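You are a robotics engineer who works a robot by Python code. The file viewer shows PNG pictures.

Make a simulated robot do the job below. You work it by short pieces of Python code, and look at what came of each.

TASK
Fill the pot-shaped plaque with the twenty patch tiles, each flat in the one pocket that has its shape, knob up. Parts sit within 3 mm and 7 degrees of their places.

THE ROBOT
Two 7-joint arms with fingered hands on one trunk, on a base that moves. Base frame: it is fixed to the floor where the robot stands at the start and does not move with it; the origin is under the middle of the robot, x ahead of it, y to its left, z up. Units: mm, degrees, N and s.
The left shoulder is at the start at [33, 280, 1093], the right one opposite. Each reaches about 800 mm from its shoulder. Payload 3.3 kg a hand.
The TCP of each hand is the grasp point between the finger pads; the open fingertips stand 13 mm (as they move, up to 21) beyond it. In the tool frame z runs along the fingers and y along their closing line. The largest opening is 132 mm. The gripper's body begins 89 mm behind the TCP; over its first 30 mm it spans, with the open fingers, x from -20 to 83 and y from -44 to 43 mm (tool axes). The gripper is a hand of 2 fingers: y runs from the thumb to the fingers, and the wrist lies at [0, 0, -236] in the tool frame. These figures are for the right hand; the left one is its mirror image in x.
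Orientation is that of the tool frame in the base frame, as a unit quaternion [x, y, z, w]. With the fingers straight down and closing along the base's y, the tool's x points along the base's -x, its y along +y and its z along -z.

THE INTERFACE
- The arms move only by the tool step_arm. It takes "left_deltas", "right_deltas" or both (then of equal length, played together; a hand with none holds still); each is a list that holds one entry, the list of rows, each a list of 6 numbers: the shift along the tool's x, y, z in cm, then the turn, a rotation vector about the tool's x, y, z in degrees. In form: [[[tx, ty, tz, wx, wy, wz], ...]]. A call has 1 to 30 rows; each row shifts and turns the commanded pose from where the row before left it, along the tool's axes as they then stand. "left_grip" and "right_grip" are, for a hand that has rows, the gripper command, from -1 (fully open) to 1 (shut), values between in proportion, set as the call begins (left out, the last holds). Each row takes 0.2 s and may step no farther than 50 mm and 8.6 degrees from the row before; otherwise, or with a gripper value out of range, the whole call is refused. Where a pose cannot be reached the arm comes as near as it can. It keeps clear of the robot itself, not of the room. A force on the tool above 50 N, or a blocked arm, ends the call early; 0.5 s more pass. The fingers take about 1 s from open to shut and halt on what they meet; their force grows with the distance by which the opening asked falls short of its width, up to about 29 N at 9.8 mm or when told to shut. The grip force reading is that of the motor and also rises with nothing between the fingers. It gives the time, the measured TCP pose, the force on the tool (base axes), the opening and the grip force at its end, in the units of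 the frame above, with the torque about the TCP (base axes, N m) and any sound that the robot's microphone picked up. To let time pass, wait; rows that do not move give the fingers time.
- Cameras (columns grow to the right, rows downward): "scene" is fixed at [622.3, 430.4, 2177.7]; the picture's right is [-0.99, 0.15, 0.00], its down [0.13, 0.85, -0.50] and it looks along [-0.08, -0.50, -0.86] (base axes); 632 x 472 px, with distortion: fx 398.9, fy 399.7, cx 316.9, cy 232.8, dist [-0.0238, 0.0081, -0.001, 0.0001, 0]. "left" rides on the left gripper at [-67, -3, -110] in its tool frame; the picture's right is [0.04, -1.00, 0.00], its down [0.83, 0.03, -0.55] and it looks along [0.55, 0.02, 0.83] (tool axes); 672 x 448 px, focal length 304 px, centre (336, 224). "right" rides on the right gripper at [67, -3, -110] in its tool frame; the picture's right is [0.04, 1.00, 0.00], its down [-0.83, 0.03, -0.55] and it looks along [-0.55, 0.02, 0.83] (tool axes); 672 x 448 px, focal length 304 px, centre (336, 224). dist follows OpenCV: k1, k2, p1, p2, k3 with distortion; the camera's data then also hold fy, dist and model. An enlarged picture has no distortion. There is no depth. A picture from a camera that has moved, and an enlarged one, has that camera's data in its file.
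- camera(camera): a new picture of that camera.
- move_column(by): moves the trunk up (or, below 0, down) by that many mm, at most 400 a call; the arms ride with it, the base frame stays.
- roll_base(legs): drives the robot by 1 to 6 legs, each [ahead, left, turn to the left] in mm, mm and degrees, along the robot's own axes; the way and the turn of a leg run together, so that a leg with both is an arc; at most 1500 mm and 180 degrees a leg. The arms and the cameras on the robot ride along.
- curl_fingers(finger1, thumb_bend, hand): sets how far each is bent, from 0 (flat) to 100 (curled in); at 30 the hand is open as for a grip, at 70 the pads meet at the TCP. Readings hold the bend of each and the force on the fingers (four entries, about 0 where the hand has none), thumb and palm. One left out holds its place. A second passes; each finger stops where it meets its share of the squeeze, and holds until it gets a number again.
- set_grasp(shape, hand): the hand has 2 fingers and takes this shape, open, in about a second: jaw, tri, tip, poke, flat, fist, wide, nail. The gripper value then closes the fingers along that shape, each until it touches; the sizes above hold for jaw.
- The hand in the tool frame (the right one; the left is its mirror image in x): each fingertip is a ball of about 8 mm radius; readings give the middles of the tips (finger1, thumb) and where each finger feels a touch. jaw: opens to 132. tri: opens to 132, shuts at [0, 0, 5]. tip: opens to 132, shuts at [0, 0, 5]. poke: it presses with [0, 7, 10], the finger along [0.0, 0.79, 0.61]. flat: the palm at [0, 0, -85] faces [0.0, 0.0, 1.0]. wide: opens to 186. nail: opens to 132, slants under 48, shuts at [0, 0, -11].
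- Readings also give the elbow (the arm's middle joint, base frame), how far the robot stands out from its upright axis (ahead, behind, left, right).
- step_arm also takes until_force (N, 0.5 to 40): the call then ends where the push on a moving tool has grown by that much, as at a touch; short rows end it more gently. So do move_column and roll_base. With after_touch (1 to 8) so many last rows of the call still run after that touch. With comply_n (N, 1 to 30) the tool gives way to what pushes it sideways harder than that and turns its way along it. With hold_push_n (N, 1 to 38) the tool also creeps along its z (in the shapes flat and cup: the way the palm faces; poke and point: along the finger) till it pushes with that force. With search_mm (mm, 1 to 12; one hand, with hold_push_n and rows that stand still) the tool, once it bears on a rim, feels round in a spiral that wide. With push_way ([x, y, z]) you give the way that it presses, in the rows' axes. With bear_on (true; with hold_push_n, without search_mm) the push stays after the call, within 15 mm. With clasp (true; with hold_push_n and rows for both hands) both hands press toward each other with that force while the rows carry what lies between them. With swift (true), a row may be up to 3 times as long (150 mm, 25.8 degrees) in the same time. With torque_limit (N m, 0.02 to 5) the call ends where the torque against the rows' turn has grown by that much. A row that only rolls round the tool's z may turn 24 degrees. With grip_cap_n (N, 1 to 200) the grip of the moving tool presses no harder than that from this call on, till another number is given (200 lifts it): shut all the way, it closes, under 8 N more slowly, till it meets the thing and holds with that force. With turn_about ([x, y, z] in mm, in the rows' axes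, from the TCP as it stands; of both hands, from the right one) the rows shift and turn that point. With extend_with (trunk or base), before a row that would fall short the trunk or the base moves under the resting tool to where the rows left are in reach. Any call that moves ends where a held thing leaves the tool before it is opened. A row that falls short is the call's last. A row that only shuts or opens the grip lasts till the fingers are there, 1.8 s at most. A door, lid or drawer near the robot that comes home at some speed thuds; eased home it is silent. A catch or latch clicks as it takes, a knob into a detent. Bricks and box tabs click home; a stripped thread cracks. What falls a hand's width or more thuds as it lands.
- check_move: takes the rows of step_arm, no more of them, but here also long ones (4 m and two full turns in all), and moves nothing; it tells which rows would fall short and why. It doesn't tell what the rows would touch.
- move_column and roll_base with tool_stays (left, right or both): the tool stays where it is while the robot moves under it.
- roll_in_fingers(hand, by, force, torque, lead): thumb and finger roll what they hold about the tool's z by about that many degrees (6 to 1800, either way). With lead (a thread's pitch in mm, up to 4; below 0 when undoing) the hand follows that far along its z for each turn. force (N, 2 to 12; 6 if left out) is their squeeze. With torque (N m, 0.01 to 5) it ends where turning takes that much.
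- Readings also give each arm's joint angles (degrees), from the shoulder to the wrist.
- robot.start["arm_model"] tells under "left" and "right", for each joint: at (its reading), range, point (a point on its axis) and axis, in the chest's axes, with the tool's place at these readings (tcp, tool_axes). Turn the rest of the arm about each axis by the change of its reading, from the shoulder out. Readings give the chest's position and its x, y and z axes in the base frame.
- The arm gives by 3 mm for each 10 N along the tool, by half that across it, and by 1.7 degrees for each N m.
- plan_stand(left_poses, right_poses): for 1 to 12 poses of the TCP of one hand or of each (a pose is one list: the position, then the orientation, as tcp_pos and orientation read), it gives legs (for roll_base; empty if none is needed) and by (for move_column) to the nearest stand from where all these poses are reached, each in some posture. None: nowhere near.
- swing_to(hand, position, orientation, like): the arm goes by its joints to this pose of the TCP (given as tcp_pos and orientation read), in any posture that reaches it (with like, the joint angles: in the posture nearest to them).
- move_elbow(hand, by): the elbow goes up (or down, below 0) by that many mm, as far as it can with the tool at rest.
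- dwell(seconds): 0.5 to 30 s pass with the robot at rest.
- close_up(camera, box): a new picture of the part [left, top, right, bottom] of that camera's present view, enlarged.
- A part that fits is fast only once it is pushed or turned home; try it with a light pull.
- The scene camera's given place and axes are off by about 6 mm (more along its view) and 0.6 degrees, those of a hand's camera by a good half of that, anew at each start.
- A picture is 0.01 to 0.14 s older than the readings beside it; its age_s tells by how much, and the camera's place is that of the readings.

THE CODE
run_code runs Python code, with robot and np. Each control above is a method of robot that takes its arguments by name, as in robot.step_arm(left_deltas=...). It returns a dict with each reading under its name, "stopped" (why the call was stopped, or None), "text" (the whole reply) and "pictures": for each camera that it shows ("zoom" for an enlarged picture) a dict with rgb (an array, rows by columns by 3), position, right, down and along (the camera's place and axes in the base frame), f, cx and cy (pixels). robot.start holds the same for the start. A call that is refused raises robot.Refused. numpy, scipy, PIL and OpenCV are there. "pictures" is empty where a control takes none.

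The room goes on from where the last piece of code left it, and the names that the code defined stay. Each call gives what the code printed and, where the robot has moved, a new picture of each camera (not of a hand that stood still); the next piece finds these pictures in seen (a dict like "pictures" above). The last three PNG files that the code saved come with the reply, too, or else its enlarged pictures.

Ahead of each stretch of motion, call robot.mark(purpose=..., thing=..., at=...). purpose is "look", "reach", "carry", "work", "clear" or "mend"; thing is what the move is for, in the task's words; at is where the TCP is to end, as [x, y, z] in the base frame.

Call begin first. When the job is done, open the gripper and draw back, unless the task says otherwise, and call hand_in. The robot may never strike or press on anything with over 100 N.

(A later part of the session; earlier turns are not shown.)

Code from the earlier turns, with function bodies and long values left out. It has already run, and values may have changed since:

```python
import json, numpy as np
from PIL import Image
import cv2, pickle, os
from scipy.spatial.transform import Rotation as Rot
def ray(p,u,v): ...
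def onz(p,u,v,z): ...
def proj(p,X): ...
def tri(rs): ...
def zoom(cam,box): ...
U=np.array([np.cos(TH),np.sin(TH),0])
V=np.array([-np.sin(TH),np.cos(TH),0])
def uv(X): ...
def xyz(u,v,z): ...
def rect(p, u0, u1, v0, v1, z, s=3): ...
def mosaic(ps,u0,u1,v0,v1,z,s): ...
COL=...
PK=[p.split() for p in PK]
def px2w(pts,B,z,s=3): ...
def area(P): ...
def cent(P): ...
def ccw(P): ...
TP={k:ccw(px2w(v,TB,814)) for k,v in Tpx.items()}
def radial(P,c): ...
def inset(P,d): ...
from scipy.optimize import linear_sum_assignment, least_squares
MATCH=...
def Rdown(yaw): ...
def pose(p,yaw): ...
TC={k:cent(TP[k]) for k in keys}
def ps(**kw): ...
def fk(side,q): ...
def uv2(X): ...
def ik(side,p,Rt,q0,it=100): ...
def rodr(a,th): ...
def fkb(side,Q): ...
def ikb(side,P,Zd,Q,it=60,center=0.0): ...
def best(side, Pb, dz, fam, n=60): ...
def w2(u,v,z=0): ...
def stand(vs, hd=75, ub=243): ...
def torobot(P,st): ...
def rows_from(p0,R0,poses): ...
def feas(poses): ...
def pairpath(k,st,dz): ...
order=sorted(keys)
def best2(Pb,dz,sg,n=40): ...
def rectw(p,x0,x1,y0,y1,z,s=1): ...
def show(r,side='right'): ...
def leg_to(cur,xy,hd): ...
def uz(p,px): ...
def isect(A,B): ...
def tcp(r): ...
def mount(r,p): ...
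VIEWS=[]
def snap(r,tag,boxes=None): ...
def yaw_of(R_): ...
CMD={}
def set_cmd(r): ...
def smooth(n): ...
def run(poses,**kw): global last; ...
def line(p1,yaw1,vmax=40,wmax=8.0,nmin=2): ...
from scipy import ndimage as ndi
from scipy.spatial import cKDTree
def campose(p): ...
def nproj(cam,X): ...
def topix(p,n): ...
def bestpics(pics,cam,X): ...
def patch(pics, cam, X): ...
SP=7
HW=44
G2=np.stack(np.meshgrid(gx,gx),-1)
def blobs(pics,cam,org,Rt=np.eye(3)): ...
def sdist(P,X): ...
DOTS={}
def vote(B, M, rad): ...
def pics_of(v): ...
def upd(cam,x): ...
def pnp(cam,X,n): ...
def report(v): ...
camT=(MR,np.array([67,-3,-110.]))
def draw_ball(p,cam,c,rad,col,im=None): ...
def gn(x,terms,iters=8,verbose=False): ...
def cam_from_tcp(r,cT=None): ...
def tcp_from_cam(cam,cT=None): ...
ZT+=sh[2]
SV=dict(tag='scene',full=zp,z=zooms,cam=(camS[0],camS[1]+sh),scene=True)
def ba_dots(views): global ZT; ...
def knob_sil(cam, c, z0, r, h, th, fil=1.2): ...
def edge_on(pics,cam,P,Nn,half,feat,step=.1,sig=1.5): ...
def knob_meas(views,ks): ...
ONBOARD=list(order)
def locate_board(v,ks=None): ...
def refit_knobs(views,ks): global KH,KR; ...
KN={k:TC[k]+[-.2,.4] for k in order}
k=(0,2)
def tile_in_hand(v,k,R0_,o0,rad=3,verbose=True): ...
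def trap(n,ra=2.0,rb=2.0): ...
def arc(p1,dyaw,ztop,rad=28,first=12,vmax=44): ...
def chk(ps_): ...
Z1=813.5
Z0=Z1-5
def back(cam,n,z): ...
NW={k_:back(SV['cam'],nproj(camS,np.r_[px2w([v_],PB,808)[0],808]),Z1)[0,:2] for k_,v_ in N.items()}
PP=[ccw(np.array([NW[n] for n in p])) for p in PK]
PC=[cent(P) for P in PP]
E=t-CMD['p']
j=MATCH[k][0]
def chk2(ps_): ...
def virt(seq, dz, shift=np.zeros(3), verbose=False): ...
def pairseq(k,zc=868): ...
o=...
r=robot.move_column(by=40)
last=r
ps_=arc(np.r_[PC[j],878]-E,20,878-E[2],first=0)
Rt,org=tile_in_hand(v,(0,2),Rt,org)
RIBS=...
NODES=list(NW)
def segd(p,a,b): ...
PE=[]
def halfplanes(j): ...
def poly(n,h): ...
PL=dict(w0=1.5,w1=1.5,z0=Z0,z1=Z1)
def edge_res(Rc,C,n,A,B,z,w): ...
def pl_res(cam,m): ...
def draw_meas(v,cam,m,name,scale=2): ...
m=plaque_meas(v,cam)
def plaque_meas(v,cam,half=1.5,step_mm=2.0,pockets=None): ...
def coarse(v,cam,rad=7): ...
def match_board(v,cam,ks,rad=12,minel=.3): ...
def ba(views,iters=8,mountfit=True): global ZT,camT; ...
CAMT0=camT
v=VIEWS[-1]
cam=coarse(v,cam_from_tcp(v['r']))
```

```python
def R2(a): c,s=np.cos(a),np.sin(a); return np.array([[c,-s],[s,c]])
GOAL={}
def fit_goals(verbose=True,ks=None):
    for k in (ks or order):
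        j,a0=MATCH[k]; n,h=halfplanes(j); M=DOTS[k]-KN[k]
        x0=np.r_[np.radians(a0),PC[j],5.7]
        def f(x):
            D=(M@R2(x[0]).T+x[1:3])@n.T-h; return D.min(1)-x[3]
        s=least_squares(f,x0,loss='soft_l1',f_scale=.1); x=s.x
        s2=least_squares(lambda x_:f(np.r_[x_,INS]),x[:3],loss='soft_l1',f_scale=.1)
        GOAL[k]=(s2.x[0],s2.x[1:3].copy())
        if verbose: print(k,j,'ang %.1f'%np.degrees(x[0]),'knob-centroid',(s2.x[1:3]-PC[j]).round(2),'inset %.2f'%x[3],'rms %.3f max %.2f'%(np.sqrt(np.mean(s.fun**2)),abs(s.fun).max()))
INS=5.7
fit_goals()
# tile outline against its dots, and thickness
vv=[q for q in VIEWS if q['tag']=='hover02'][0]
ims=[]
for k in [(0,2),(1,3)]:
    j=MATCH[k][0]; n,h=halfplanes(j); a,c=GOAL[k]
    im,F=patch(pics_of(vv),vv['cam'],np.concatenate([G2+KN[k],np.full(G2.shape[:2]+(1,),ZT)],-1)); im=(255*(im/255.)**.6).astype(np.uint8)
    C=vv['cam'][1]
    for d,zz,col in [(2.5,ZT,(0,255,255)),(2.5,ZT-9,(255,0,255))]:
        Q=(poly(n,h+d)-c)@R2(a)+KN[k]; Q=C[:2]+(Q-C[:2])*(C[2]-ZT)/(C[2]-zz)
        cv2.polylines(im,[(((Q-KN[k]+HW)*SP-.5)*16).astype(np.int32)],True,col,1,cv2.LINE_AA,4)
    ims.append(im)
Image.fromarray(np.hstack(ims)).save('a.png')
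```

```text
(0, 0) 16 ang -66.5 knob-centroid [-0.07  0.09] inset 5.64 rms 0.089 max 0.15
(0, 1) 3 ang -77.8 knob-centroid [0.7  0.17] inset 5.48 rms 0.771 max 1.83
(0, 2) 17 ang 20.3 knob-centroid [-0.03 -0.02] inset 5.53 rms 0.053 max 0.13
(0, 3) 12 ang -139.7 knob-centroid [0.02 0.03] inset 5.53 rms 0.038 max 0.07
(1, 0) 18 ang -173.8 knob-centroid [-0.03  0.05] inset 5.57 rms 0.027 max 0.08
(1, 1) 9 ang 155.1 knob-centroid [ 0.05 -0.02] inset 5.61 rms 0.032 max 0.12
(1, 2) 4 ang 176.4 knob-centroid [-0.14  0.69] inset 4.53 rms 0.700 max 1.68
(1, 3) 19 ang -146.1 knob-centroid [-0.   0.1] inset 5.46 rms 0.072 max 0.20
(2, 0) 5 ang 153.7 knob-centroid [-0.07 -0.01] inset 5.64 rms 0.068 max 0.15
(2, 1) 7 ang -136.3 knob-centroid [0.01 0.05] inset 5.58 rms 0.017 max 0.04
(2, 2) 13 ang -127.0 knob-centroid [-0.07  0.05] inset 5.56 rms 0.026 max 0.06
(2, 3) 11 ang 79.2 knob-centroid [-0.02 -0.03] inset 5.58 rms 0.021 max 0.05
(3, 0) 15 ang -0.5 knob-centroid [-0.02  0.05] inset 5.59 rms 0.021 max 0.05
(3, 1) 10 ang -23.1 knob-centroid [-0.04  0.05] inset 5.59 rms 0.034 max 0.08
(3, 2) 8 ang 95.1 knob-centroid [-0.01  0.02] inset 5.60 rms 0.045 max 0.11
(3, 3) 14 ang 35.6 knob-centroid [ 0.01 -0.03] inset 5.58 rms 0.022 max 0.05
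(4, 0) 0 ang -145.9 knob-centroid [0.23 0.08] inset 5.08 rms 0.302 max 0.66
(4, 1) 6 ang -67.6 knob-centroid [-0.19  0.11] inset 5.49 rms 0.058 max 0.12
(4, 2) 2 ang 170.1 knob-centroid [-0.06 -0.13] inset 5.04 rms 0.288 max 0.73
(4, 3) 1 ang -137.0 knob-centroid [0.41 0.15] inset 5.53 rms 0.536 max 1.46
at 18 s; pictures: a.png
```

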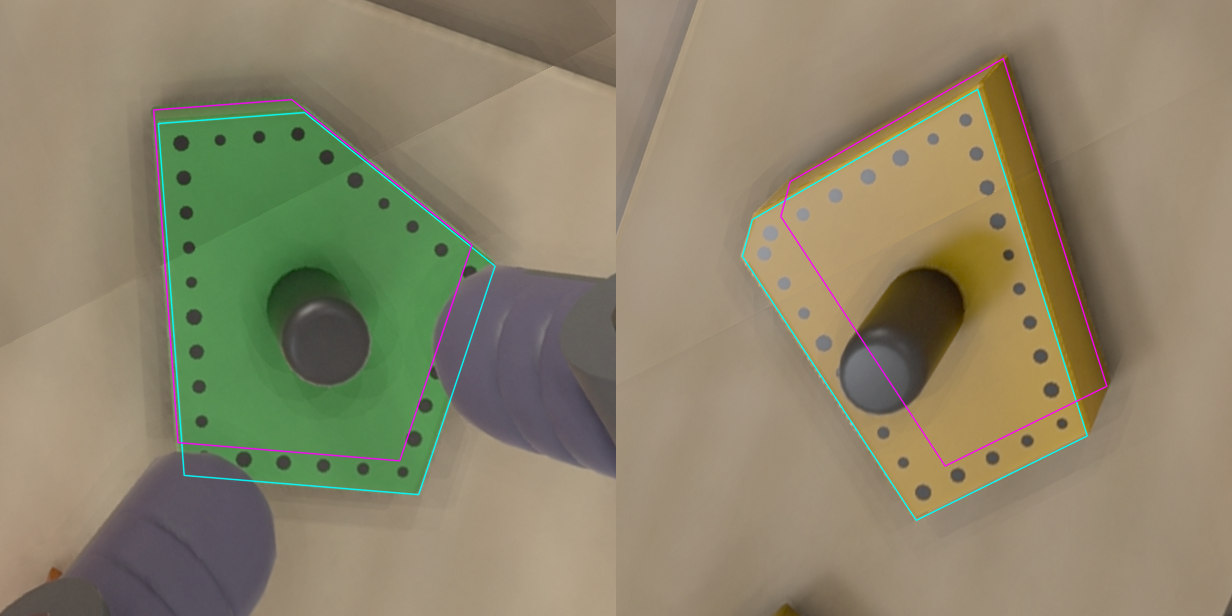

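```python
INS=5.58; TH_T=9.0
fit_goals(False)
PLACED={}   # tile -> (angle, centre, top z)
def placed_obs(v,cam,rad=1.5):
    obs=[]
    for k,(a,c,z) in PLACED.items():
        org=np.r_[c,z]; Y=(org-cam[1])@cam[0].T
        if Y[2]<30 or abs(Y[0]/Y[2])>1.3 or abs(Y[1]/Y[2])>.95: continue
        if (cam[1][2]-z)/np.linalg.norm(org-cam[1])<.45: continue
        B,im,F=blobs(pics_of(v),cam,org); M=(DOTS[k]-KN[k])@R2(a).T; t,cn=vote(B,M,rad)
        if cn<5: continue
        d,j=cKDTree(M+t).query(B)
        obs+=[(k,j1,nproj(cam,np.r_[b1+c,z])) for b1,d1,j1 in zip(B,d,j) if d1<1.1]
    return obs
def solve_cam(cam,m,X,n,pri=None):
    def f(x):
        c=upd(cam,x); out=[x[:3]/.01,x[3:]/5]
        if m is not None and len(m['n']): out.append(pl_res(c,m)/((.06+m['dist']*.0005)*np.where(m['meta'][:,2]>0,1,1.5)))
        if len(X): out.append(((nproj(c,X)-n)*913/.4).ravel())
        return np.concatenate(out)
    s=least_squares(f,np.zeros(6),loss='cauchy',f_scale=2,x_scale=[.005]*3+[1]*3)
    return upd(cam,s.x),s
def locate_plaque(v,guess=None):
    v['filled']=[MATCH[k][0] for k in PLACED]
    cam=cam_from_tcp(v['r']); cam=(Rot.from_rotvec([0,0,0]).as_matrix()@cam[0]@Rot.from_euler('z',-0.5,degrees=True).as_matrix(),cam[1]+(OFFR if guess is None else guess))
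    X=np.zeros((0,3));n=np.zeros((0,2));po=[]
    for it,half in enumerate((2.5,1.3,.8)):
        if it<2 and PLACED:
            po=placed_obs(v,cam,rad=4 if it==0 else 1.5)
            X=np.array([np.r_[R2(PLACED[k][0])@(DOTS[k][j]-KN[k])+PLACED[k][1],PLACED[k][2]] for k,j,_ in po]).reshape(-1,3); n=np.array([q[2] for q in po]).reshape(-1,2)
            if it==0 and len(po)>15: cam,s=solve_cam(cam,None,X,n)
        m=plaque_meas(v,cam,half); cam,s=solve_cam(cam,m,X,n)
    v['cam']=cam;v['pl']=m;v['pobs']=po;v.setdefault('obs',[]);v['cmd']=(CMD['p'].copy(),CMD['R'])
    t,R_=tcp_from_cam(cam); tr,Rr=tcp(v['r'])
    ne=0 if m is None else len(m['n'])
    print('  edges',ne,'mad %.3f'%(np.median(abs(pl_res(cam,m))) if ne else 0),'dots',len(po),'mad %.2f'%(np.median(abs(nproj(cam,X)-n))*913 if len(po) else 0),'true',t.round(2),'-read',(t-tr).round(2),'-cmd',(t-CMD['p']).round(2),'rot-cmd',np.degrees((R_*CMD['R'].inv()).as_rotvec()).round(2))
    return t,R_
OFFR=np.array([0,0,0.])
def want(k,Rt,org,ztop):
    a,c=GOAL[k]; Rw=Rot.from_euler('z',a); Rd=Rw*Rot.from_matrix(Rt).inv()
    return np.r_[c,ztop]-Rd.apply(org),Rd
def tile_err(k,Rt,org,t,R_):
    a,c=GOAL[k]; Rw=R_*Rot.from_matrix(Rt); P=t+R_.apply(org)
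    w=np.degrees((Rw*Rot.from_euler('z',a).inv()).as_rotvec())
    j=MATCH[k][0]; n,h=halfplanes(j); Q=(poly(n,h+2.4)-c)@R2(a)
    B=P+Rw.apply(np.c_[Q,np.full(len(Q),-TH_T)]); gap=(B[:,:2]@n.T-h-PL['w1']).min()
    print('  tile off',(P[:2]-c).round(2),'turn',w.round(2),'bottom over floor %.2f..%.2f'%(B[:,2].min()-PL['z0'],B[:,2].max()-PL['z0']),'least gap %.2f'%gap)
    return P[:2]-c,w,gap,B[:,2]-PL['z0']
def cmd_for(pd,Rd,t,R_): return CMD['p']+(pd-t), Rd*R_.inv()*CMD['R']
k=(0,2); v=VIEWS[-1]; Rt,org=tile_in_hand(v,k,Rt,org); t,R_=locate_plaque(v); tile_err(k,Rt,org,t,R_)
pd,Rd=want(k,Rt,org,PL['z1']+TH_T+3); pc,Rc=cmd_for(pd,Rd,t,R_); print(pc)
r=run([(pc+[0,0,20],Rc),(pc+[0,0,7],Rc),(pc,Rc)])
v=snap(r,'hover17'); Rt,org=tile_in_hand(v,k,Rt,org); t,R_=locate_plaque(v); tile_err(k,Rt,org,t,R_)
zz=zoom('right',[224,100,448,249]); Image.fromarray(zz['rgb']).save('a.png')
```

```text
in hand: n 14 / 23 rms 0.06 origin [ 0.17  0.34 14.01] turn [-0.01 -0.01  0.34] normal [ 0.003  0.013 -1.   ]
  edges 564 mad 0.017 dots 0 mad 0.00 true [ 932.58 -331.35  877.69] -read [-0.32 -0.15 -0.51] -cmd [0.23 1.53 1.69] rot-cmd [ 0.04 -0.25  0.69]
  tile off [-0.73 -1.49] turn [ 0.07 -1.04  0.09] bottom over floor 43.85..44.78 least gap -0.26
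[ 933.332 -331.382  840.29 ]
t 19.0 stop None pos [ 933.8 -332.9  842.4] err [ 0.468 -1.518  2.11 ] rot [ 0.07 -0.14  0.11] F [0.2, 0.2, 0.1] open 8.6 grip 13.9 J [64.6, 112.4, -102.9, 117.3, -52.0, -6.3, 14.8]
{'right_touch': [[0.3, 6.8, 5.0], [-0.3, -7.1, 3.4]], "right joints allow a turn about the tool's z of": [160.0, -190.0]}
  in hand: n 14 / 23 rms 0.06 origin [ 0.18  0.34 13.98] turn [ 0.01  0.08 -0.06] normal [ 0.001  0.014 -1.   ]
  edges 490 mad 0.023 dots 0 mad 0.00 true [ 933.37 -331.51  842.41] -read [-0.43  1.39  0.01] -cmd [ 0.04 -0.13  2.12] rot-cmd [ 0.06 -0.12  0.75]
  tile off [-0.22 -1.67] turn [-0.07  0.14  0.12] bottom over floor 8.97..9.11 least gap -0.56
at 19 s; pictures: scene, right, a.png
```

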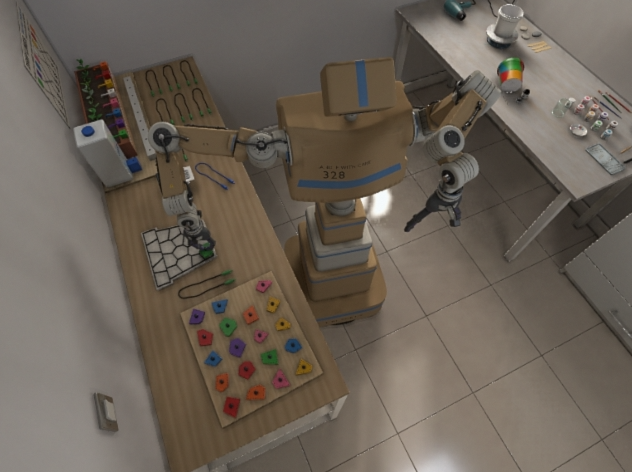

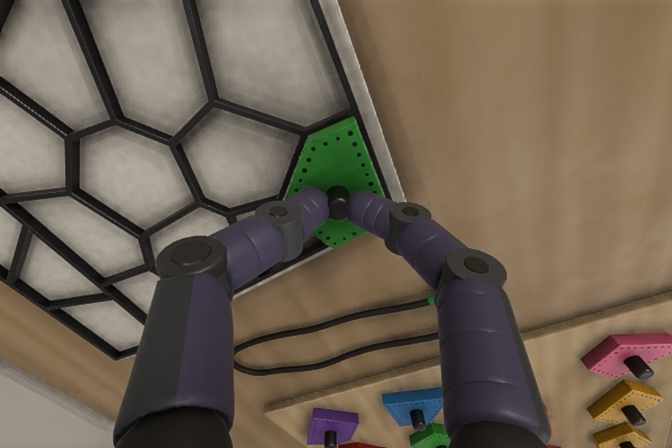

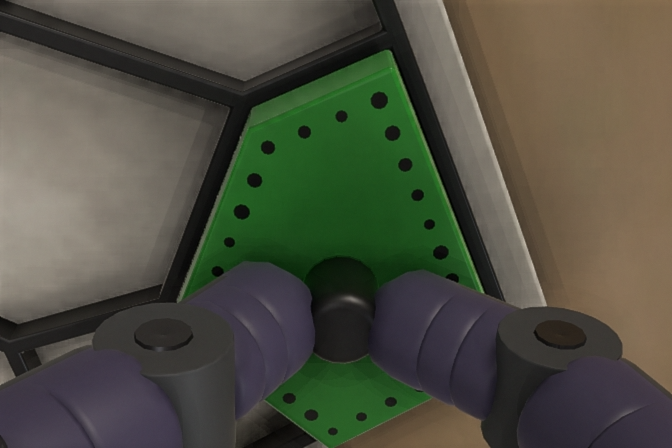

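```python
pd,Rd=want(k,Rt,org,PL['z1']+TH_T+1.3); pc,Rc=cmd_for(pd,Rd,t,R_); print(pc-CMD['p'])
r=run([(pc,Rc)])
v=snap(r,'hover17b'); Rt,org=tile_in_hand(v,k,Rt,org); t,R_=locate_plaque(v); tile_err(k,Rt,org,t,R_)
Image.fromarray(v['z'][4]['rgb']).save('a.png')
```

```text
[ 0.187  1.654 -2.16 ]
t 19.5 stop None pos [ 935.1 -330.2  839.6] err [ 1.581 -0.472  1.47 ] rot [-0.   -0.    0.23] F [-0.1, 0.2, -0.3] open 8.6 grip 14.0 J [64.6, 111.7, -103.3, 116.7, -51.6, -6.4, 14.8]
{'right_touch': [[0.9, 5.2, 5.0], [0.2, -6.2, 3.3]], "right joints allow a turn about the tool's z of": [160.0, -190.0]}
  in hand: n 14 / 23 rms 0.06 origin [ 0.17  0.34 13.99] turn [-0.   -0.01  0.  ] normal [ 0.002  0.014 -1.   ]
  edges 491 mad 0.025 dots 0 mad 0.00 true [ 933.74 -329.11  839.71] -read [-1.36  1.09  0.11] -cmd [0.22 0.62 1.58] rot-cmd [0.02 0.   0.87]
  tile off [0.15 0.75] turn [-0.02  0.12  0.12] bottom over floor 6.28..6.38 least gap 0.38
at 20 s; pictures: scene, a.png
```

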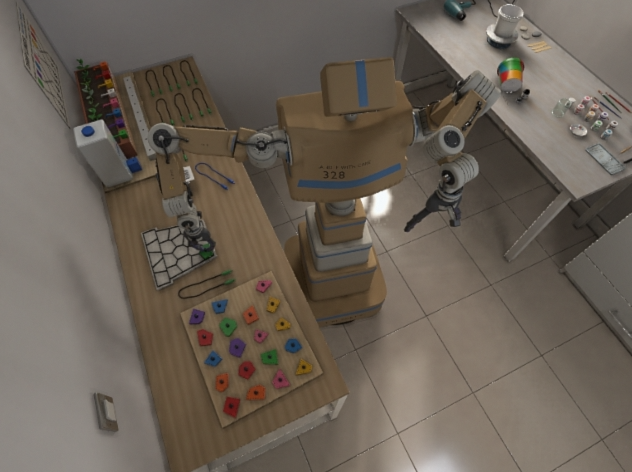

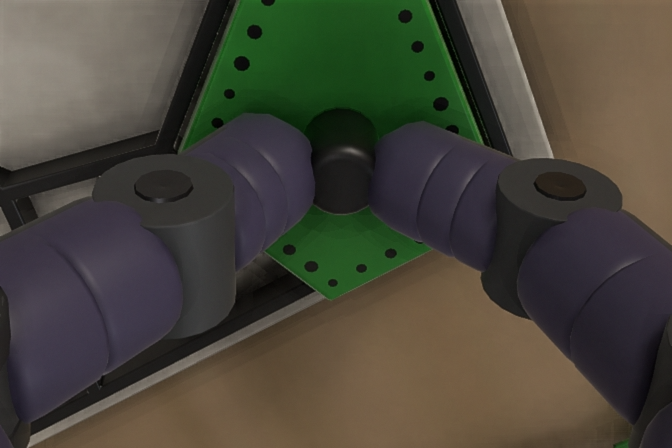

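```python
pd,Rd=want(k,Rt,org,PL['z0']+TH_T-1.2); pc,Rc=cmd_for(pd,Rd,t,R_); pc[:2]=CMD['p'][:2]+.6*(pc-CMD['p'])[:2]; print(pc-CMD['p'])
p_=CMD['p']
r=run([(np.r_[pc[:2],p_[2]-2],Rc),(np.r_[pc[:2],p_[2]-5],Rc),(pc,Rc)],until_force=5)
v=snap(r,'seat17'); Rt,org=tile_in_hand(v,k,Rt,org); t,R_=locate_plaque(v); tile_err(k,Rt,org,t,R_)
Image.fromarray(v['z'][4]['rgb']).save('a.png')
```

```text
[-0.108 -0.452 -7.532]
t 21.0 stop stopped in row 3 (right hand): the force on the tool changed by as much as was asked; the commanded pose now lies on the row's line, as far along as the tool got pos [ 933.9 -329.7  834.4] err [0.489 0.48  3.802] rot [-0.07 -0.37 -0.06] F [0.3, -0.1, 0.5] open 8.8 grip 13.6 J [64.3, 110.8, -104.3, 116.5, -50.5, -7.5, 15.7]
{'right_touch': [[0.0, 5.8, 5.1], [0.4, -6.2, 3.7]], "right joints allow a turn about the tool's z of": [160.0, -190.0], 'stopped in row 3 (right hand)': "the force on the tool changed by as much as was asked; the commanded pose now lies on the row's line, as far along as the tool got"}
  in hand: n 14 / 23 rms 0.05 origin [ 0.22  0.39 13.96] turn [-0.21  0.08 -0.33] normal [ 0.    0.01 -1.  ]
  edges 487 mad 0.026 dots 0 mad 0.00 true [ 933.19 -329.17  834.36] -read [-0.71  0.53 -0.04] -cmd [-0.22  1.01  3.76] rot-cmd [-0.17 -0.31  0.51]
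  tile off [-0.35  0.62] turn [-0.23 -0.1  -0.03] bottom over floor 0.90..1.13 least gap 0.35
at 21 s; pictures: scene, right, a.png
```

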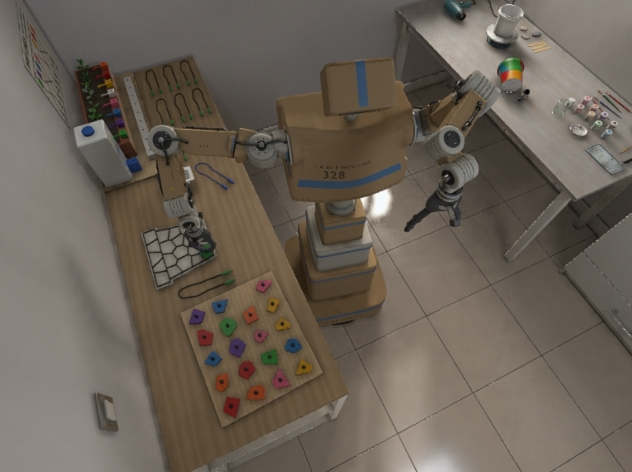

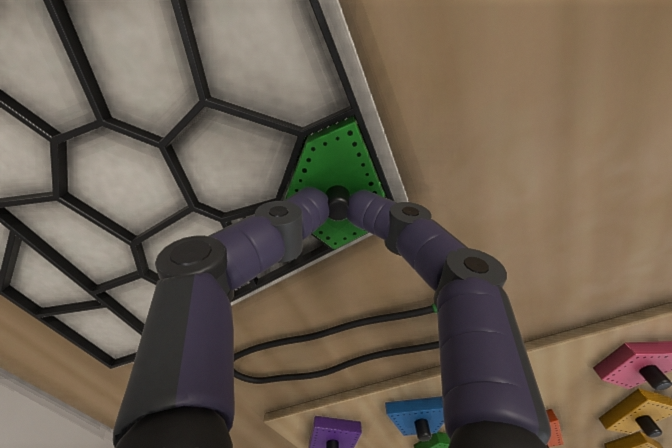

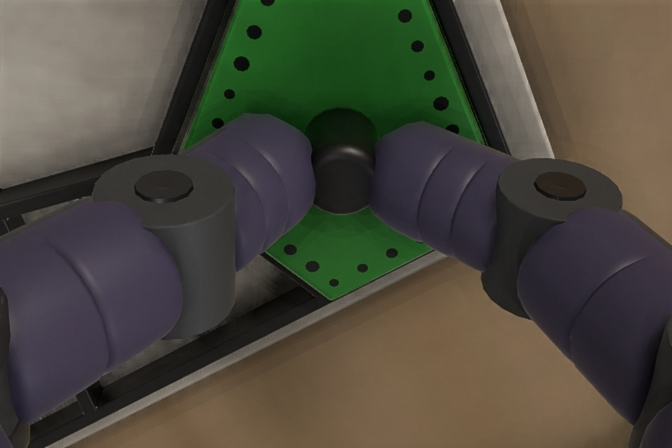

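```python
import inspect
_pm_src='''
def plaque_meas(v,cam,half=1.5,step_mm=2.0,pockets=None):
    C=cam[1]; z0,z1=PL['z0'],PL['z1']; s=(C[2]-z0)/(C[2]-z1); Ps=[];Ns=[];meta=[]
    for j in (pockets if pockets is not None else range(20)):
        if j in v.get('filled',()): continue
        n,h=halfplanes(j); hb=h+PL['w0']; ht=n@C[:2]+(h+PL['w1']-n@C[:2])*s
        top=ht>hb; hv=np.maximum(hb,ht); Q=poly(n,hv)
        for i in range(len(n)):
            e=np.array([n[i][1],-n[i][0]]); a1=Q[i]; L=(Q[(i+1)%len(n)]-a1)@e
            if L<5 or abs(ht[i]-hb[i])<.1: continue
            P=a1+np.arange(2.0,L-1.9,step_mm)[:,None]*e
            if len(P)==0: continue
            d=np.delete((P+n[i]*half)@n.T-hv,i,1).min(1); ok=d>half*.7+.3
            lim=.1 if (v.get('scene') and set(PE[j][i])=={'TL','TR'}) else .3
            if not top[i]: ok&=(C[:2]-P)@n[i]/np.linalg.norm(C-np.c_[P,np.full(len(P),z0)],axis=1)>lim
            for p1 in P[ok]: Ps.append(p1);Ns.append(n[i]);meta.append((NODES.index(PE[j][i][0]),NODES.index(PE[j][i][1]),int(top[i]),j))
    if not Ps: return None
    P=np.c_[np.array(Ps),np.full(len(Ps),z0)];Nn=np.c_[np.array(Ns),np.zeros(len(Ps))];meta=np.array(meta)
    dist=np.linalg.norm(P-C,axis=1); keep=(C[2]-z0)/dist>.45
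    for j in v.get('filled',()):
        n,h=halfplanes(j)
        for zz,mg in ((z1+4.5,1.0),(z1+2,1.0)):
            X=C[:2]+(P[:,:2]-C[:2])*(C[2]-zz)/(C[2]-z0); keep&=(X@n.T-h).min(1)<mg
    if 'hand' in v:
        k,Rt,o=v['hand'][:3]; Pk=np.c_[TP[k]-KN[k],np.zeros(len(TP[k]))]
        H=nproj(camT,np.vstack([o+Pk@Rt.T,o+(Pk-[0,0,10])@Rt.T])); H=ccw(cv2.convexHull(H.astype(np.float32))[:,0].astype(float))
        keep&=sdist(H,nproj(cam,P)).min(1)<-.014
    P,Nn,meta,dist=P[keep],Nn[keep],meta[keep],dist[keep]
    if len(P)==0: return None
    off,st_,val,ok,im=edge_on(pics_of(v),cam,P,Nn,half+1.0,lambda im:im.mean(-1),step=.08,sig=2.0)
    nS=val.shape[1]; ar=np.arange(len(P))
    il=np.clip(np.round((off-.75+half+1)/.08).astype(int),0,nS-1); ih=np.clip(np.round((off+.75+half+1)/.08).astype(int),0,nS-1)
    lo,hi=val[ar,il],val[ar,ih]; cl=im[ar,il]; chh=im[ar,ih]
    ok&=(abs(off)<half)&(hi>55)&(lo<.62*hi)&(np.ptp(chh,axis=1)<.22*hi)&(cl[:,2]-cl[:,1]<6)&(np.ptp(cl,axis=1)<14)
    X=P+Nn*off[:,None]
    return dict(n=nproj(cam,X[ok]),meta=meta[ok],off=off[ok],X=X[ok],dist=dist[ok])
'''
exec(_pm_src)
for h_ in (4.0,1.2):
    m1=plaque_meas(SV,SV['cam'],h_); SV['pl']=m1
    ba([SV]+VIEWS)
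for vv in VIEWS[-4:]:
    vv['pl']=plaque_meas(vv,vv['cam'],.8)
    vv['obs']=match_board(vv,vv['cam'],ONBOARD,rad=3)
ba([SV]+VIEWS); fit_goals()
t,R_=tcp_from_cam(VIEWS[-1]['cam']); Rt,org=tile_in_hand(VIEWS[-1],k,Rt,org); tile_err(k,Rt,org,t,R_)
for vv in VIEWS:
    if 'cmd' in vv: print(vv['tag'],(tcp_from_cam(vv['cam'])[0]-vv['cmd'][0]).round(2),(tcp_from_cam(vv['cam'])[0]-tcp(vv['r'])[0]).round(2),(vv['cam'][1]-vv['full']['position']).round(2))
```

```text
gn it 2 [(1728, 0.21), (3241, 0.17), (11, 0.71), (1, 0.3), (1096, 0.0), (88, 0.01), (21, 0.0), (1, 0.31)]
ZT 819.10 {'w0': np.float64(1.45), 'w1': np.float64(1.35), 'z0': np.float64(810.2), 'z1': np.float64(815.82), 'sb': np.float64(-0.04)} mount [ 0.01 -0.   -0.48] [ 0.28 -0.17  0.03] pitch 85.75 rim 249.07
gn it 2 [(1728, 0.21), (3283, 0.17), (11, 0.7), (1, 0.31), (1096, 0.0), (88, 0.0), (21, 0.0), (1, 0.3)]
ZT 819.08 {'w0': np.float64(1.44), 'w1': np.float64(1.36), 'z0': np.float64(810.17), 'z1': np.float64(815.79), 'sb': np.float64(-0.03)} mount [ 0.01 -0.   -0.47] [ 0.29 -0.17  0.03] pitch 85.76 rim 249.18
gn it 6 [(1979, 0.22), (3456, 0.17), (11, 0.71), (1, 0.3), (1096, 0.0), (88, 0.0), (21, 0.0), (1, 0.33)]
ZT 819.05 {'w0': np.float64(1.46), 'w1': np.float64(1.35), 'z0': np.float64(810.16), 'z1': np.float64(815.77), 'sb': np.float64(-0.02)} mount [ 0.   -0.   -0.47] [ 0.29 -0.17  0.03] pitch 85.76 rim 249.20
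(0, 0) 16 ang -66.5 knob-centroid [-0.03  0.07] inset 5.64 rms 0.093 max 0.18
(0, 1) 3 ang -77.8 knob-centroid [-0.04  0.01] inset 5.54 rms 0.025 max 0.05
(0, 2) 17 ang 20.4 knob-centroid [-0.01  0.  ] inset 5.54 rms 0.049 max 0.12
(0, 3) 12 ang -139.7 knob-centroid [0.01 0.03] inset 5.54 rms 0.029 max 0.05
(1, 0) 18 ang -173.8 knob-centroid [0.   0.04] inset 5.58 rms 0.029 max 0.08
(1, 1) 9 ang 155.0 knob-centroid [ 0.01 -0.01] inset 5.61 rms 0.035 max 0.10
(1, 2) 4 ang 176.5 knob-centroid [-0. -0.] inset 5.55 rms 0.031 max 0.05
(1, 3) 19 ang -146.1 knob-centroid [0.02 0.04] inset 5.46 rms 0.066 max 0.18
(2, 0) 5 ang 153.7 knob-centroid [-0.06  0.03] inset 5.63 rms 0.077 max 0.18
(2, 1) 7 ang -136.3 knob-centroid [0.02 0.05] inset 5.58 rms 0.015 max 0.04
(2, 2) 13 ang -127.0 knob-centroid [-0.04  0.04] inset 5.57 rms 0.025 max 0.04
(2, 3) 11 ang 79.2 knob-centroid [-0.02 -0.03] inset 5.58 rms 0.019 max 0.05
(3, 0) 15 ang -0.5 knob-centroid [-0.02  0.06] inset 5.59 rms 0.020 max 0.04
(3, 1) 10 ang -23.0 knob-centroid [-0.04  0.04] inset 5.59 rms 0.030 max 0.07
(3, 2) 8 ang 95.1 knob-centroid [-0.01  0.  ] inset 5.61 rms 0.038 max 0.11
(3, 3) 14 ang 35.6 knob-centroid [ 0.   -0.03] inset 5.59 rms 0.025 max 0.05
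(4, 0) 0 ang -145.5 knob-centroid [0.11 0.09] inset 5.59 rms 0.040 max 0.13
(4, 1) 6 ang -67.6 knob-centroid [-0.21  0.11] inset 5.49 rms 0.057 max 0.13
(4, 2) 2 ang 170.3 knob-centroid [ 0.02 -0.05] inset 5.58 rms 0.042 max 0.10
(4, 3) 1 ang -137.0 knob-centroid [ 0.01 -0.03] inset 5.58 rms 0.015 max 0.03
  in hand: n 14 / 23 rms 0.06 origin [ 0.16  0.4  14.07] turn [ 0.01  0.   -0.07] normal [ 0.    0.01 -1.  ]
  tile off [-0.37  0.6 ] turn [-0.23 -0.1  -0.04] bottom over floor 0.91..1.15 least gap 0.37
a1 [ 2.92  1.13 -2.03] [-0.58 -0.67 -0.13] [-0.09 -2.29  0.92]
hover02 [-0.52 -0.13  1.14] [-1.69 -1.42  0.56] [-1.5  -1.15  0.27]
down02 [0.79 0.06 2.04] [-0.28 -0.78  0.59] [-0.42 -2.85  0.77]
grip02 [0.22 0.63 2.75] [-0.96 -1.08 -0.02] [-1.13 -2.41 -0.78]
over17 [0.37 0.83 1.6 ] [-0.18 -0.85 -0.6 ] [-0.32 -1.21 -0.27]
hover17 [ 0.16 -0.87  2.09] [-0.31  0.64 -0.02] [-1.09 -1.01  1.02]
hover17b [ 0.33 -0.12  1.63] [-1.25  0.35  0.16] [-0.63 -2.05  0.77]
seat17 [-0.08  0.31  3.65] [-0.57 -0.17 -0.15] [-0.32 -1.1   0.49]
at 21 s; pictures: none, as the robot has not moved
```

```python
from scipy.spatial.transform import Slerp
def arc(p1,R1,dyaw,ztop,va=14,vb=12,vmax=45):
    p_=CMD['p'].copy(); p1=np.array(p1,float); Ra=CMD['R']
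    ztop=max(ztop,p_[2]+va,p1[2]+vb); A=np.r_[p_[:2],ztop]; B=np.r_[p1[:2],ztop]; Lh=np.linalg.norm(B-A); d=(B-A)/max(Lh,1e-6)
    t=np.linspace(0,1,30)[:,None]; la=min(35,Lh*.4); lb=min(35,Lh*.4)
    P=np.vstack([p_[None],(1-t)**2*(p_+[0,0,va])+2*t*(1-t)*A+t*t*(A+d*la),(1-t)**2*(B-d*lb)+2*t*(1-t)*B+t*t*(p1+[0,0,vb]),p1[None]])
    s=np.r_[0,np.cumsum(np.linalg.norm(np.diff(P,axis=0),axis=1))]; L=s[-1]
    ra=[5,10,18,30]; rb=[30,17,9,4]
    for n in range(9,31):
        cap=np.r_[ra,[99]*(n-8),rb]; lo,hi=0,99
        for _ in range(40):
            vm=(lo+hi)/2
            if np.minimum(cap,vm).sum()>L: hi=vm
            else: lo=vm
        st=np.minimum(cap,vm); ss=np.cumsum(st)*L/st.sum()
        yy=np.r_[0,0,trap(n-4,1.0,1.0),1,1]
        if st.max()<=vmax and abs(np.diff(yy)*dyaw).max()<=8.35: break
    else: raise Exception('too long')
    rest=(Rot.from_euler('z',dyaw,degrees=True)*Ra).inv()*R1
    assert rest.magnitude()<np.radians(6), np.degrees(rest.magnitude())
    return [(np.array([np.interp(a,s,P[:,c]) for c in range(3)]),Rot.from_euler('z',dyaw*y,degrees=True)*Ra*Rot.from_rotvec(rest.as_rotvec()*y)) for a,y in zip(ss,yy)]
OPEN=0.66
NAME=lambda k:'%s patch tile'%COL[k]
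EB=np.array([0.,0.,1.6]); EP=np.array([0.2,-0.4,1.8])   # true minus commanded, at the board and at the plaque
ST={}
def fl(p): return [float(x) for x in p]
def depart(kdone,knext,yaw):
    # open, draw up, and flow on to just over the next knob
    robot.mark(purpose='clear',thing=NAME(kdone),at=fl(CMD['p']+[0,0,15]))
    dy=yaw-ST['yaw']
    ps_=arc(np.r_[KN[knext],ZT+27]-EB,Rdown(yaw),dy,862)
    ps_=[(CMD['p'].copy(),CMD['R'])]+ps_
    if not chk(ps_[:30]): return None
    r=run(ps_[:3],right_grip=OPEN)
    robot.mark(purpose='reach',thing=NAME(knext),at=fl(np.r_[KN[knext],ZT+14]))
    r=run(ps_[3:]); ST['yaw']=yaw
    return r
def hover_board(r,k):
    v=snap(r,'hov%d%d'%k); t,R_=locate_board(v); ST['t'],ST['R']=t,R_
    print('  knob in tool',R_.inv().apply(np.r_[KN[k],ZT]-t).round(2))
    return v
def locate_board(v,ks=None):
    ks=ks or ONBOARD
    cam=cam_from_tcp(v['r']); cam=(cam[0]@Rot.from_euler('z',-0.5,degrees=True).as_matrix(),cam[1]+[-.5,-.7,0])
    ks=sorted(ks,key=lambda q:np.linalg.norm(KN[q]-tcp(v['r'])[0][:2]))[:9]
    for rad in (6,2):
        obs=match_board(v,cam,ks,rad=rad,minel=.45)
        X=np.array([np.r_[DOTS[k][j],ZT] for k,j,n in obs]); n=np.array([o[2] for o in obs])
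        cam,e=pnp(cam,X,n)
    v['cam']=cam; v['obs']=obs; v['cmd']=(CMD['p'].copy(),CMD['R'])
    t,R_=tcp_from_cam(cam); tr,Rr=tcp(v['r'])
    print('  dots',len(obs),'tiles',len(set(o[0] for o in obs)),'rms %.2f'%e,'true',t.round(2),'-read',(t-tr).round(2),'-cmd',(t-CMD['p']).round(2),'rot-cmd',np.degrees((R_*CMD['R'].inv()).as_rotvec()).round(2))
    return t,R_
def register(k,v,verbose=True):
    # pose of a placed tile from a located view
    a,c=GOAL[k]; z=PL['z0']+TH_T; cam=v['cam']; M=DOTS[k]-KN[k]
    for rad in (3.5,1.5):
        B,im,F=blobs(pics_of(v),cam,np.r_[c,z]); bc=(0,None,a)
        for da in (0,-2,2):
            tt,cn=vote(B,M@R2(a+np.radians(da)).T,rad)
            if cn>bc[0]: bc=(cn,tt,a+np.radians(da))
        if bc[0]<8: print('  ',k,'not seen well'); return None
        a=bc[2]; d,j=cKDTree(M@R2(a).T+bc[1]).query(B); ok=d<1.2; n=nproj(cam,np.c_[B[ok]+c,np.full(ok.sum(),z)]); Mj=M[j[ok]]
        s=least_squares(lambda x:((nproj(cam,np.c_[Mj@R2(x[0]).T+x[1:3],np.full(len(Mj),z)])-n)*900).ravel(),np.r_[a,c+bc[1]],loss='soft_l1',f_scale=.5); a,c=s.x[0],s.x[1:3]
    s6=least_squares(lambda x:((nproj(cam,Rot.from_rotvec(x[:3]).apply(np.c_[Mj@R2(a).T,np.zeros(len(Mj))])+np.r_[c,z]+x[3:])-n)*900).ravel(),np.zeros(6),loss='soft_l1',f_scale=.5,x_scale=[.01]*3+[1]*3)
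    if verbose: print('  ',k,'n',ok.sum(),'off',(c-GOAL[k][1]).round(2),'turn %.2f'%np.degrees(a-GOAL[k][0]),'rms %.2f'%np.sqrt(np.mean(s.fun**2)),'| free fit: tilt',np.degrees(s6.x[:2]).round(2),'d',s6.x[3:].round(2),'rms %.2f'%np.sqrt(np.mean(s6.fun**2)))
    return a,c,z
def scene_view():
    p=zoom('scene',[180-52.6,255-39.3,180+52.6,255+39.3]); return dict(tag='scene2',full=p,z=[],cam=SV['cam'],scene=True)
CMD['p'][2]=t[2]-1.2; ST['yaw']=80.4
r=depart((0,2),(0,0),80)
if r is not None:
    v=hover_board(r,(0,0)); sv=scene_view(); PLACED[0,2]=register((0,2),sv); Image.fromarray(sv['full']['rgb']).save('a.png')
```

```text
t 22.6 stop None pos [ 934.8 -330.5  849.7] err [ 1.383 -0.36   1.655] rot [-0.14 -0.28 -0.06] F [0.0, -0.8, -0.1] open 24.5 grip 0.0 J [64.2, 113.0, -100.9, 118.4, -53.5, -6.5, 16.3]
{"right joints allow a turn about the tool's z of": [160.0, -190.0]}
t 25.5 stop None pos [971.5 -74.3 847.9] err [ 0.898 -0.469  3.448] rot [ 0.15 -0.18  0.18] F [0.7, -0.4, 0.0] open 24.5 grip 0.0 J [77.0, 62.7, -92.4, 47.9, -74.6, 4.9, -0.3]
{"right joints allow a turn about the tool's z of": [180.0, -190.0]}
  dots 128 tiles 6 rms 0.10 true [970.98 -75.15 847.07] -read [-0.52 -0.85 -0.83] -cmd [ 0.38 -1.32  2.62] rot-cmd [ 0.07 -0.07  0.52]
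  knob in tool [-1.2   0.62 28.02]
   (0, 2) n 12 off [-0.2  -0.11] turn 0.02 rms 0.02 | free fit: tilt [ 0.15 -0.02] d [-0.13  0.31  0.55] rms 0.02
at 26 s; pictures: scene, right, a.png
```

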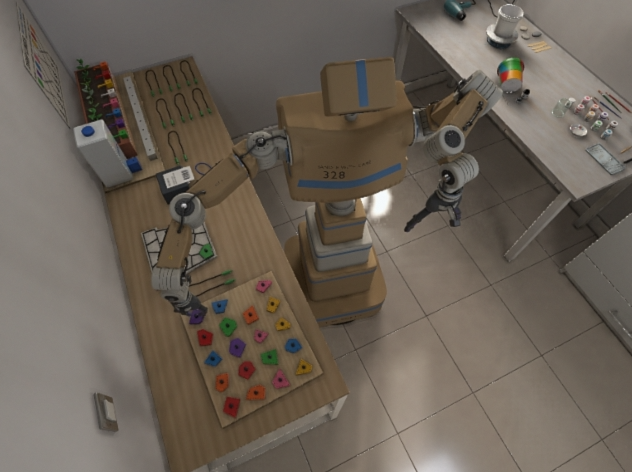

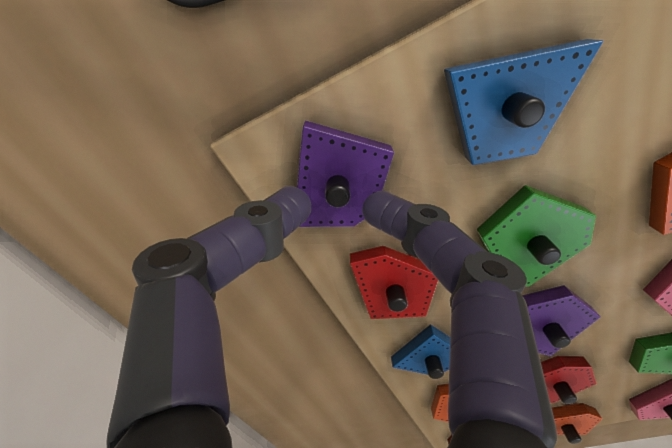

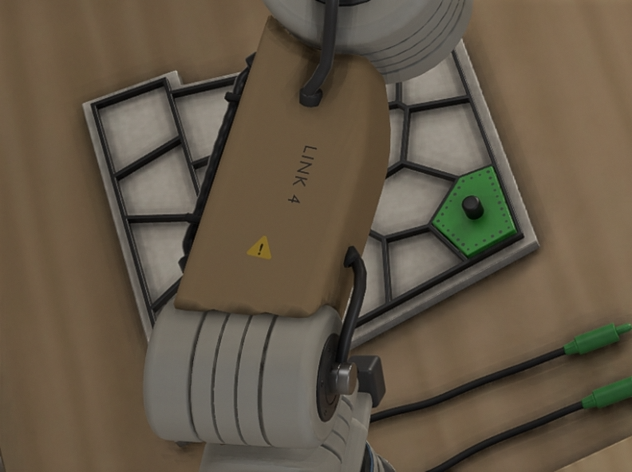

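```python
MID=[[224,74,448,223.33],[224,149.33,448,298.66]]
def add_dots(v,k):
    # add dots that the scene camera missed, from a close hand view
    B,im,F=blobs(pics_of(v),v['cam'],np.r_[KN[k],ZT]); W=B+KN[k]
    a,c=GOAL[k]; n,h=halfplanes(MATCH[k][0]); ins=((B@R2(a).T+c)@n.T-h).min(1)
    d,_=cKDTree(DOTS[k]).query(W); new=W[(d>1.6)&(abs(ins-INS)<.3)]
    DOTS[k]=np.vstack([DOTS[k],new]); v['obs']+= [(k,len(DOTS[k])-len(new)+i,nproj(v['cam'],np.r_[w,ZT])) for i,w in enumerate(new)]
def grasp(k):
    add_dots(VIEWS[-1],k)
    t,R_=ST['t'],ST['R']; pc=CMD['p']+np.r_[KN[k],ZT+13.8]-t; Rc=CMD['R']; dz=CMD['p'][2]-pc[2]
    run([(pc+[0,0,dz*.5],Rc),(pc+[0,0,dz*.15],Rc),(pc,Rc)])
    r=run([(pc,Rc)]*2,right_grip=1.0,grip_cap_n=14)
    v=snap(r,'grip%d%d'%k,MID); ONBOARD.remove(k)
    Rt0=(CMD['R']*(CMD['R'].inv()*R_)).inv().as_matrix()
    ST['hand']=tile_in_hand(v,k,Rt0,[0,0.3,14.1]); VIEWS.pop()
    ok=6<r['right_opening']<12 and r['right_grasp_force']>8
    return ok
ROFF=Rot.from_euler('z',0.62,degrees=True)   # true over commanded orientation
def carry(k,dyaw=None,ztop=868):
    Rt,org=ST['hand']; j=MATCH[k][0]
    pd,Rd=want(k,Rt,org,PL['z1']+TH_T+3.2); Rc=ROFF.inv()*Rd
    dy=(yaw_of(Rc)-yaw_of(CMD['R'])+180)%360-180
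    if dyaw is not None: dy+=360*round((dyaw-dy)/360)
    robot.mark(purpose='carry',thing=NAME(k),at=fl(np.r_[pd[:2],PL['z0']+TH_T+14]))
    ps_=arc(pd-EP,Rc,dy,ztop)
    if not chk(ps_): return None
    r=run(ps_); ST['yaw']+=dy
    return look(r,k)
def look(r,k):
    v=snap(r,'pk%d%d'%k); ST['hand']=tile_in_hand(v,k,*ST['hand']); ST['t'],ST['R']=locate_plaque(v)
    ST['err']=tile_err(k,*ST['hand'],ST['t'],ST['R']); return v
OFFR=np.array([-.5,-.2,0])
k=(0,0)
if grasp(k):
    v=carry(k)
    if v is not None: Image.fromarray(zoom('right',[224,100,448,249])['rgb']).save('a.png')
```

```text
t 26.6 stop None pos [969.  -71.9 833.5] err [-1.224  0.613  3.268] rot [-0.   -0.    0.18] F [-0.8, 0.6, 3.8] open 23.8 grip 6.6 J [74.9, 60.8, -92.8, 44.9, -72.4, 6.2, -1.1]
{'right_touch': [[0.7, 16.2, 14.4], [0.0, -21.3, 13.1]], "right joints allow a turn about the tool's z of": [190.0, -190.0]}
t 27.5 stop None pos [971.5 -72.4 831.9] err [1.276 0.113 1.668] rot [-0.01 -0.16  0.18] F [-0.2, -0.6, 0.8] open 15.6 grip 6.2 J [74.8, 60.9, -92.8, 45.0, -72.3, 6.1, -1.0]
{'left_mean force': [0.19, 0.23, 0.02], 'right_mean force': [0.11, 0.11, 0.34], 'right_touch': [[1.5, 4.5, 3.4], [0.6, -8.4, 4.4]], "right joints allow a turn about the tool's z of": [190.0, -190.0]}
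  in hand: n 19 / 29 rms 0.24 origin [ 0.35 -0.46 12.61] turn [-0.92 -0.14 -0.2 ] normal [ 0.001 -0.017 -1.   ]
at 27 s; pictures: scene, right, 394_zoom.png, 395_zoom.png
```

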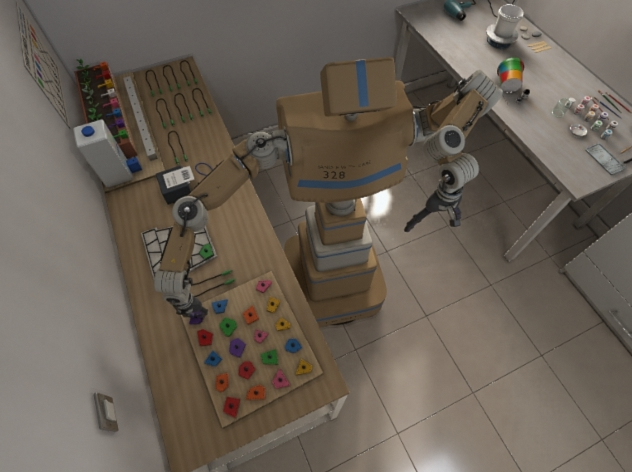

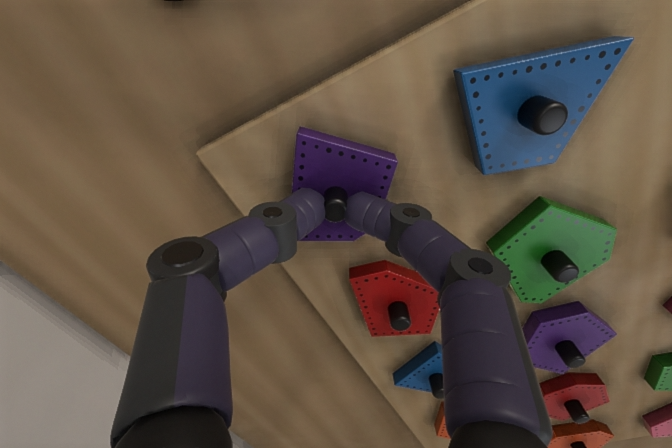

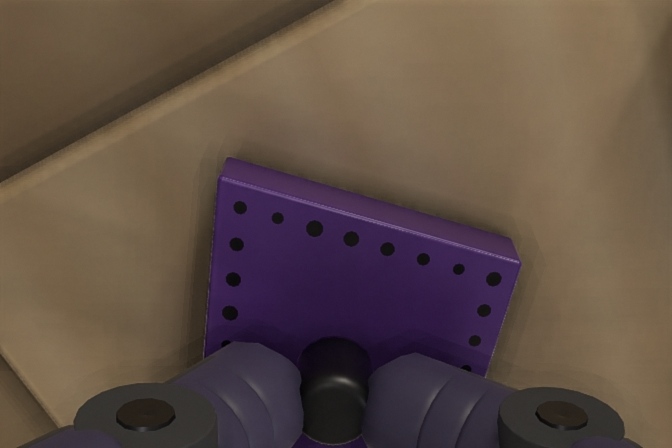

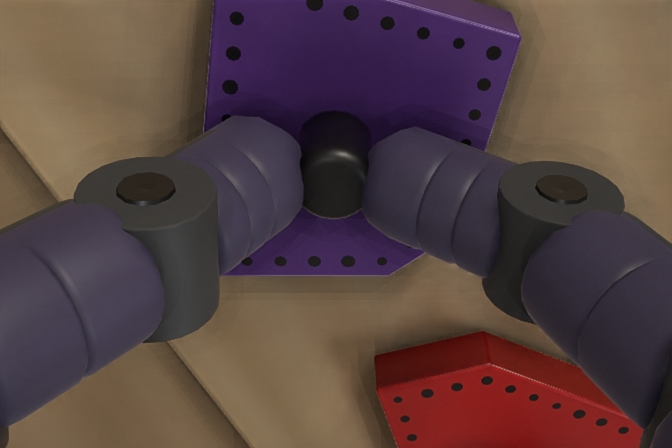

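```python
print(last['right_fingertips'],last['right_finger forces'],last['right_bend'])
r=run([(CMD['p']+[0,0,1.0],CMD['R'])]*3,right_grip=1.0)
print(r['right_fingertips'],r['right_finger forces'],r['right_bend'])
v=snap(r,'grip00',MID); ST['hand']=tile_in_hand(v,k,*ST['hand']); VIEWS.pop();
```

```text
[[0.1, 9.7, 3.4], [0.1, -13.2, 2.6]] [7.4, 0.0, 0.1, 0.0, 8.1, 0.0] [70.0, 66.0]
t 28.3 stop None pos [970.4 -71.7 831.7] err [0.176 0.813 0.468] rot [ 0.15 -0.18  0.18] F [-0.6, -0.2, 0.1] open 12.7 grip 6.4 J [74.9, 61.0, -92.7, 45.3, -72.5, 5.9, -0.9]
{'left_mean force': [-0.13, 0.05, 0.09], 'right_mean force': [-0.08, 0.12, -0.18], 'right_touch': [[1.6, 5.1, 4.0], [1.1, -6.2, 4.8]], "right joints allow a turn about the tool's z of": [190.0, -190.0]}
[[0.0, 10.0, 4.0], [0.8, -14.1, 3.6]] [4.2, 0.0, 0.1, 0.0, 4.2, 0.1] [69.0, 66.0]
  in hand: n 19 / 29 rms 0.24 origin [ 0.36 -0.8  13.87] turn [ 0.92  0.1  -0.01] normal [-0.001 -0.001 -1.   ]
at 28 s; pictures: scene, 399_zoom.png, 400_zoom.png
```

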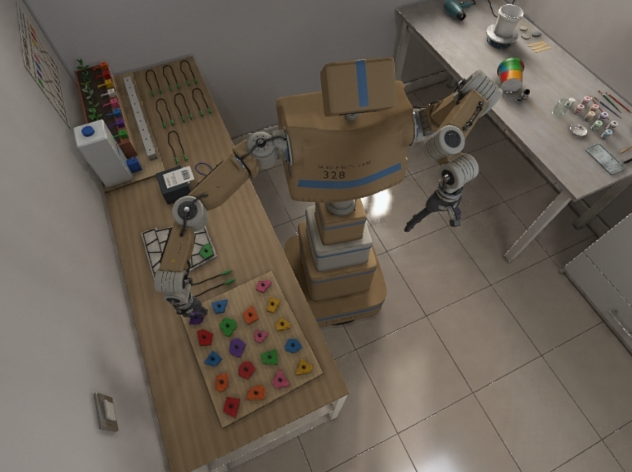

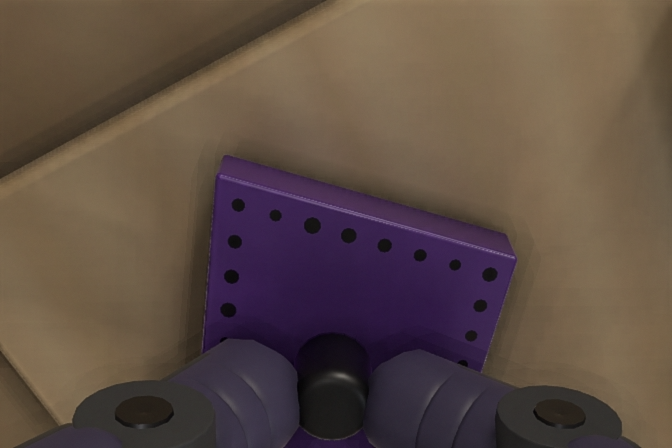

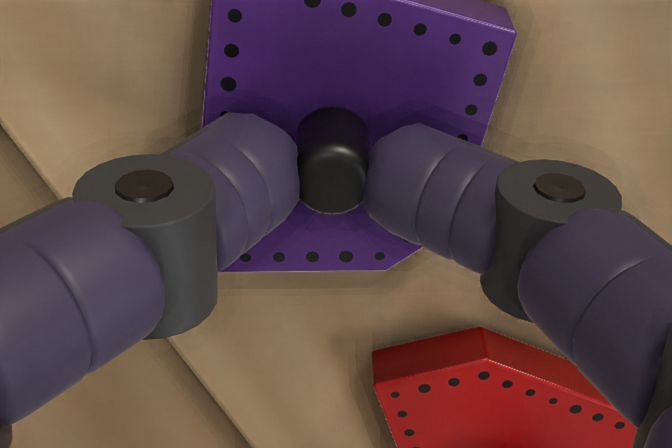

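```python
v=carry(k)
if v is not None:
    r=run([(CMD['p'].copy(),CMD['R'])]*2); v=look(r,k)
    Image.fromarray(zoom('right',[224,100,448,249])['rgb']).save('a.png')
```

```text
t 31.8 stop None pos [1011.2 -447.   842.5] err [ 1.276 -2.602  2.464] rot [-0.04 -0.18 -0.02] F [-1.0, 0.3, -0.6] open 12.6 grip 6.8 J [79.7, 130.5, -115.4, 102.4, -55.2, -0.2, 51.1]
{'right_touch': [[1.7, 3.2, 4.7], [1.7, -6.9, 4.4]], "right joints allow a turn about the tool's z of": [130.0, -240.0]}
  in hand: n 19 / 29 rms 0.21 origin [ 0.33 -0.88 13.97] turn [-0.19 -0.03 -0.03] normal [-0.    -0.004 -1.   ]
  edges 730 mad 0.037 dots 0 mad 0.00 true [1008.32 -446.26  842.36] -read [-2.88  0.74 -0.14] -cmd [-1.6  -1.86  2.32] rot-cmd [-0.08 -0.12  0.39]
  tile off [-1.73 -1.56] turn [ 0.11 -0.1  -0.2 ] bottom over floor 9.15..9.30 least gap -0.75
t 32.9 stop None pos [1010.7 -444.3  843.3] err [0.776 0.098 3.264] rot [-0.02 -0.3  -0.01] F [-0.4, 0.5, -0.4] open 12.6 grip 6.9 J [79.7, 130.4, -115.4, 102.5, -55.2, -0.2, 51.2]
{'left_mean force': [0.29, 0.09, -0.19], 'right_mean force': [0.04, 0.04, -0.15], 'right_touch': [[1.6, 3.7, 3.9], [0.9, -6.6, 4.1]], "right joints allow a turn about the tool's z of": [130.0, -240.0]}
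  in hand: n 19 / 29 rms 0.21 origin [ 0.33 -0.88 13.97] turn [-0.01 -0.    0.  ] normal [-0.    -0.004 -1.   ]
  edges 726 mad 0.048 dots 12 mad 6.19 true [1008.03 -445.07  842.3 ] -read [-2.67 -0.77 -1.  ] -cmd [-1.89 -0.67  2.26] rot-cmd [ 0.04 -0.23  0.43]
  tile off [-1.99 -0.33] turn [ 0.24 -0.21 -0.16] bottom over floor 8.99..9.32 least gap -0.98
at 33 s; pictures: scene, right, a.png
```

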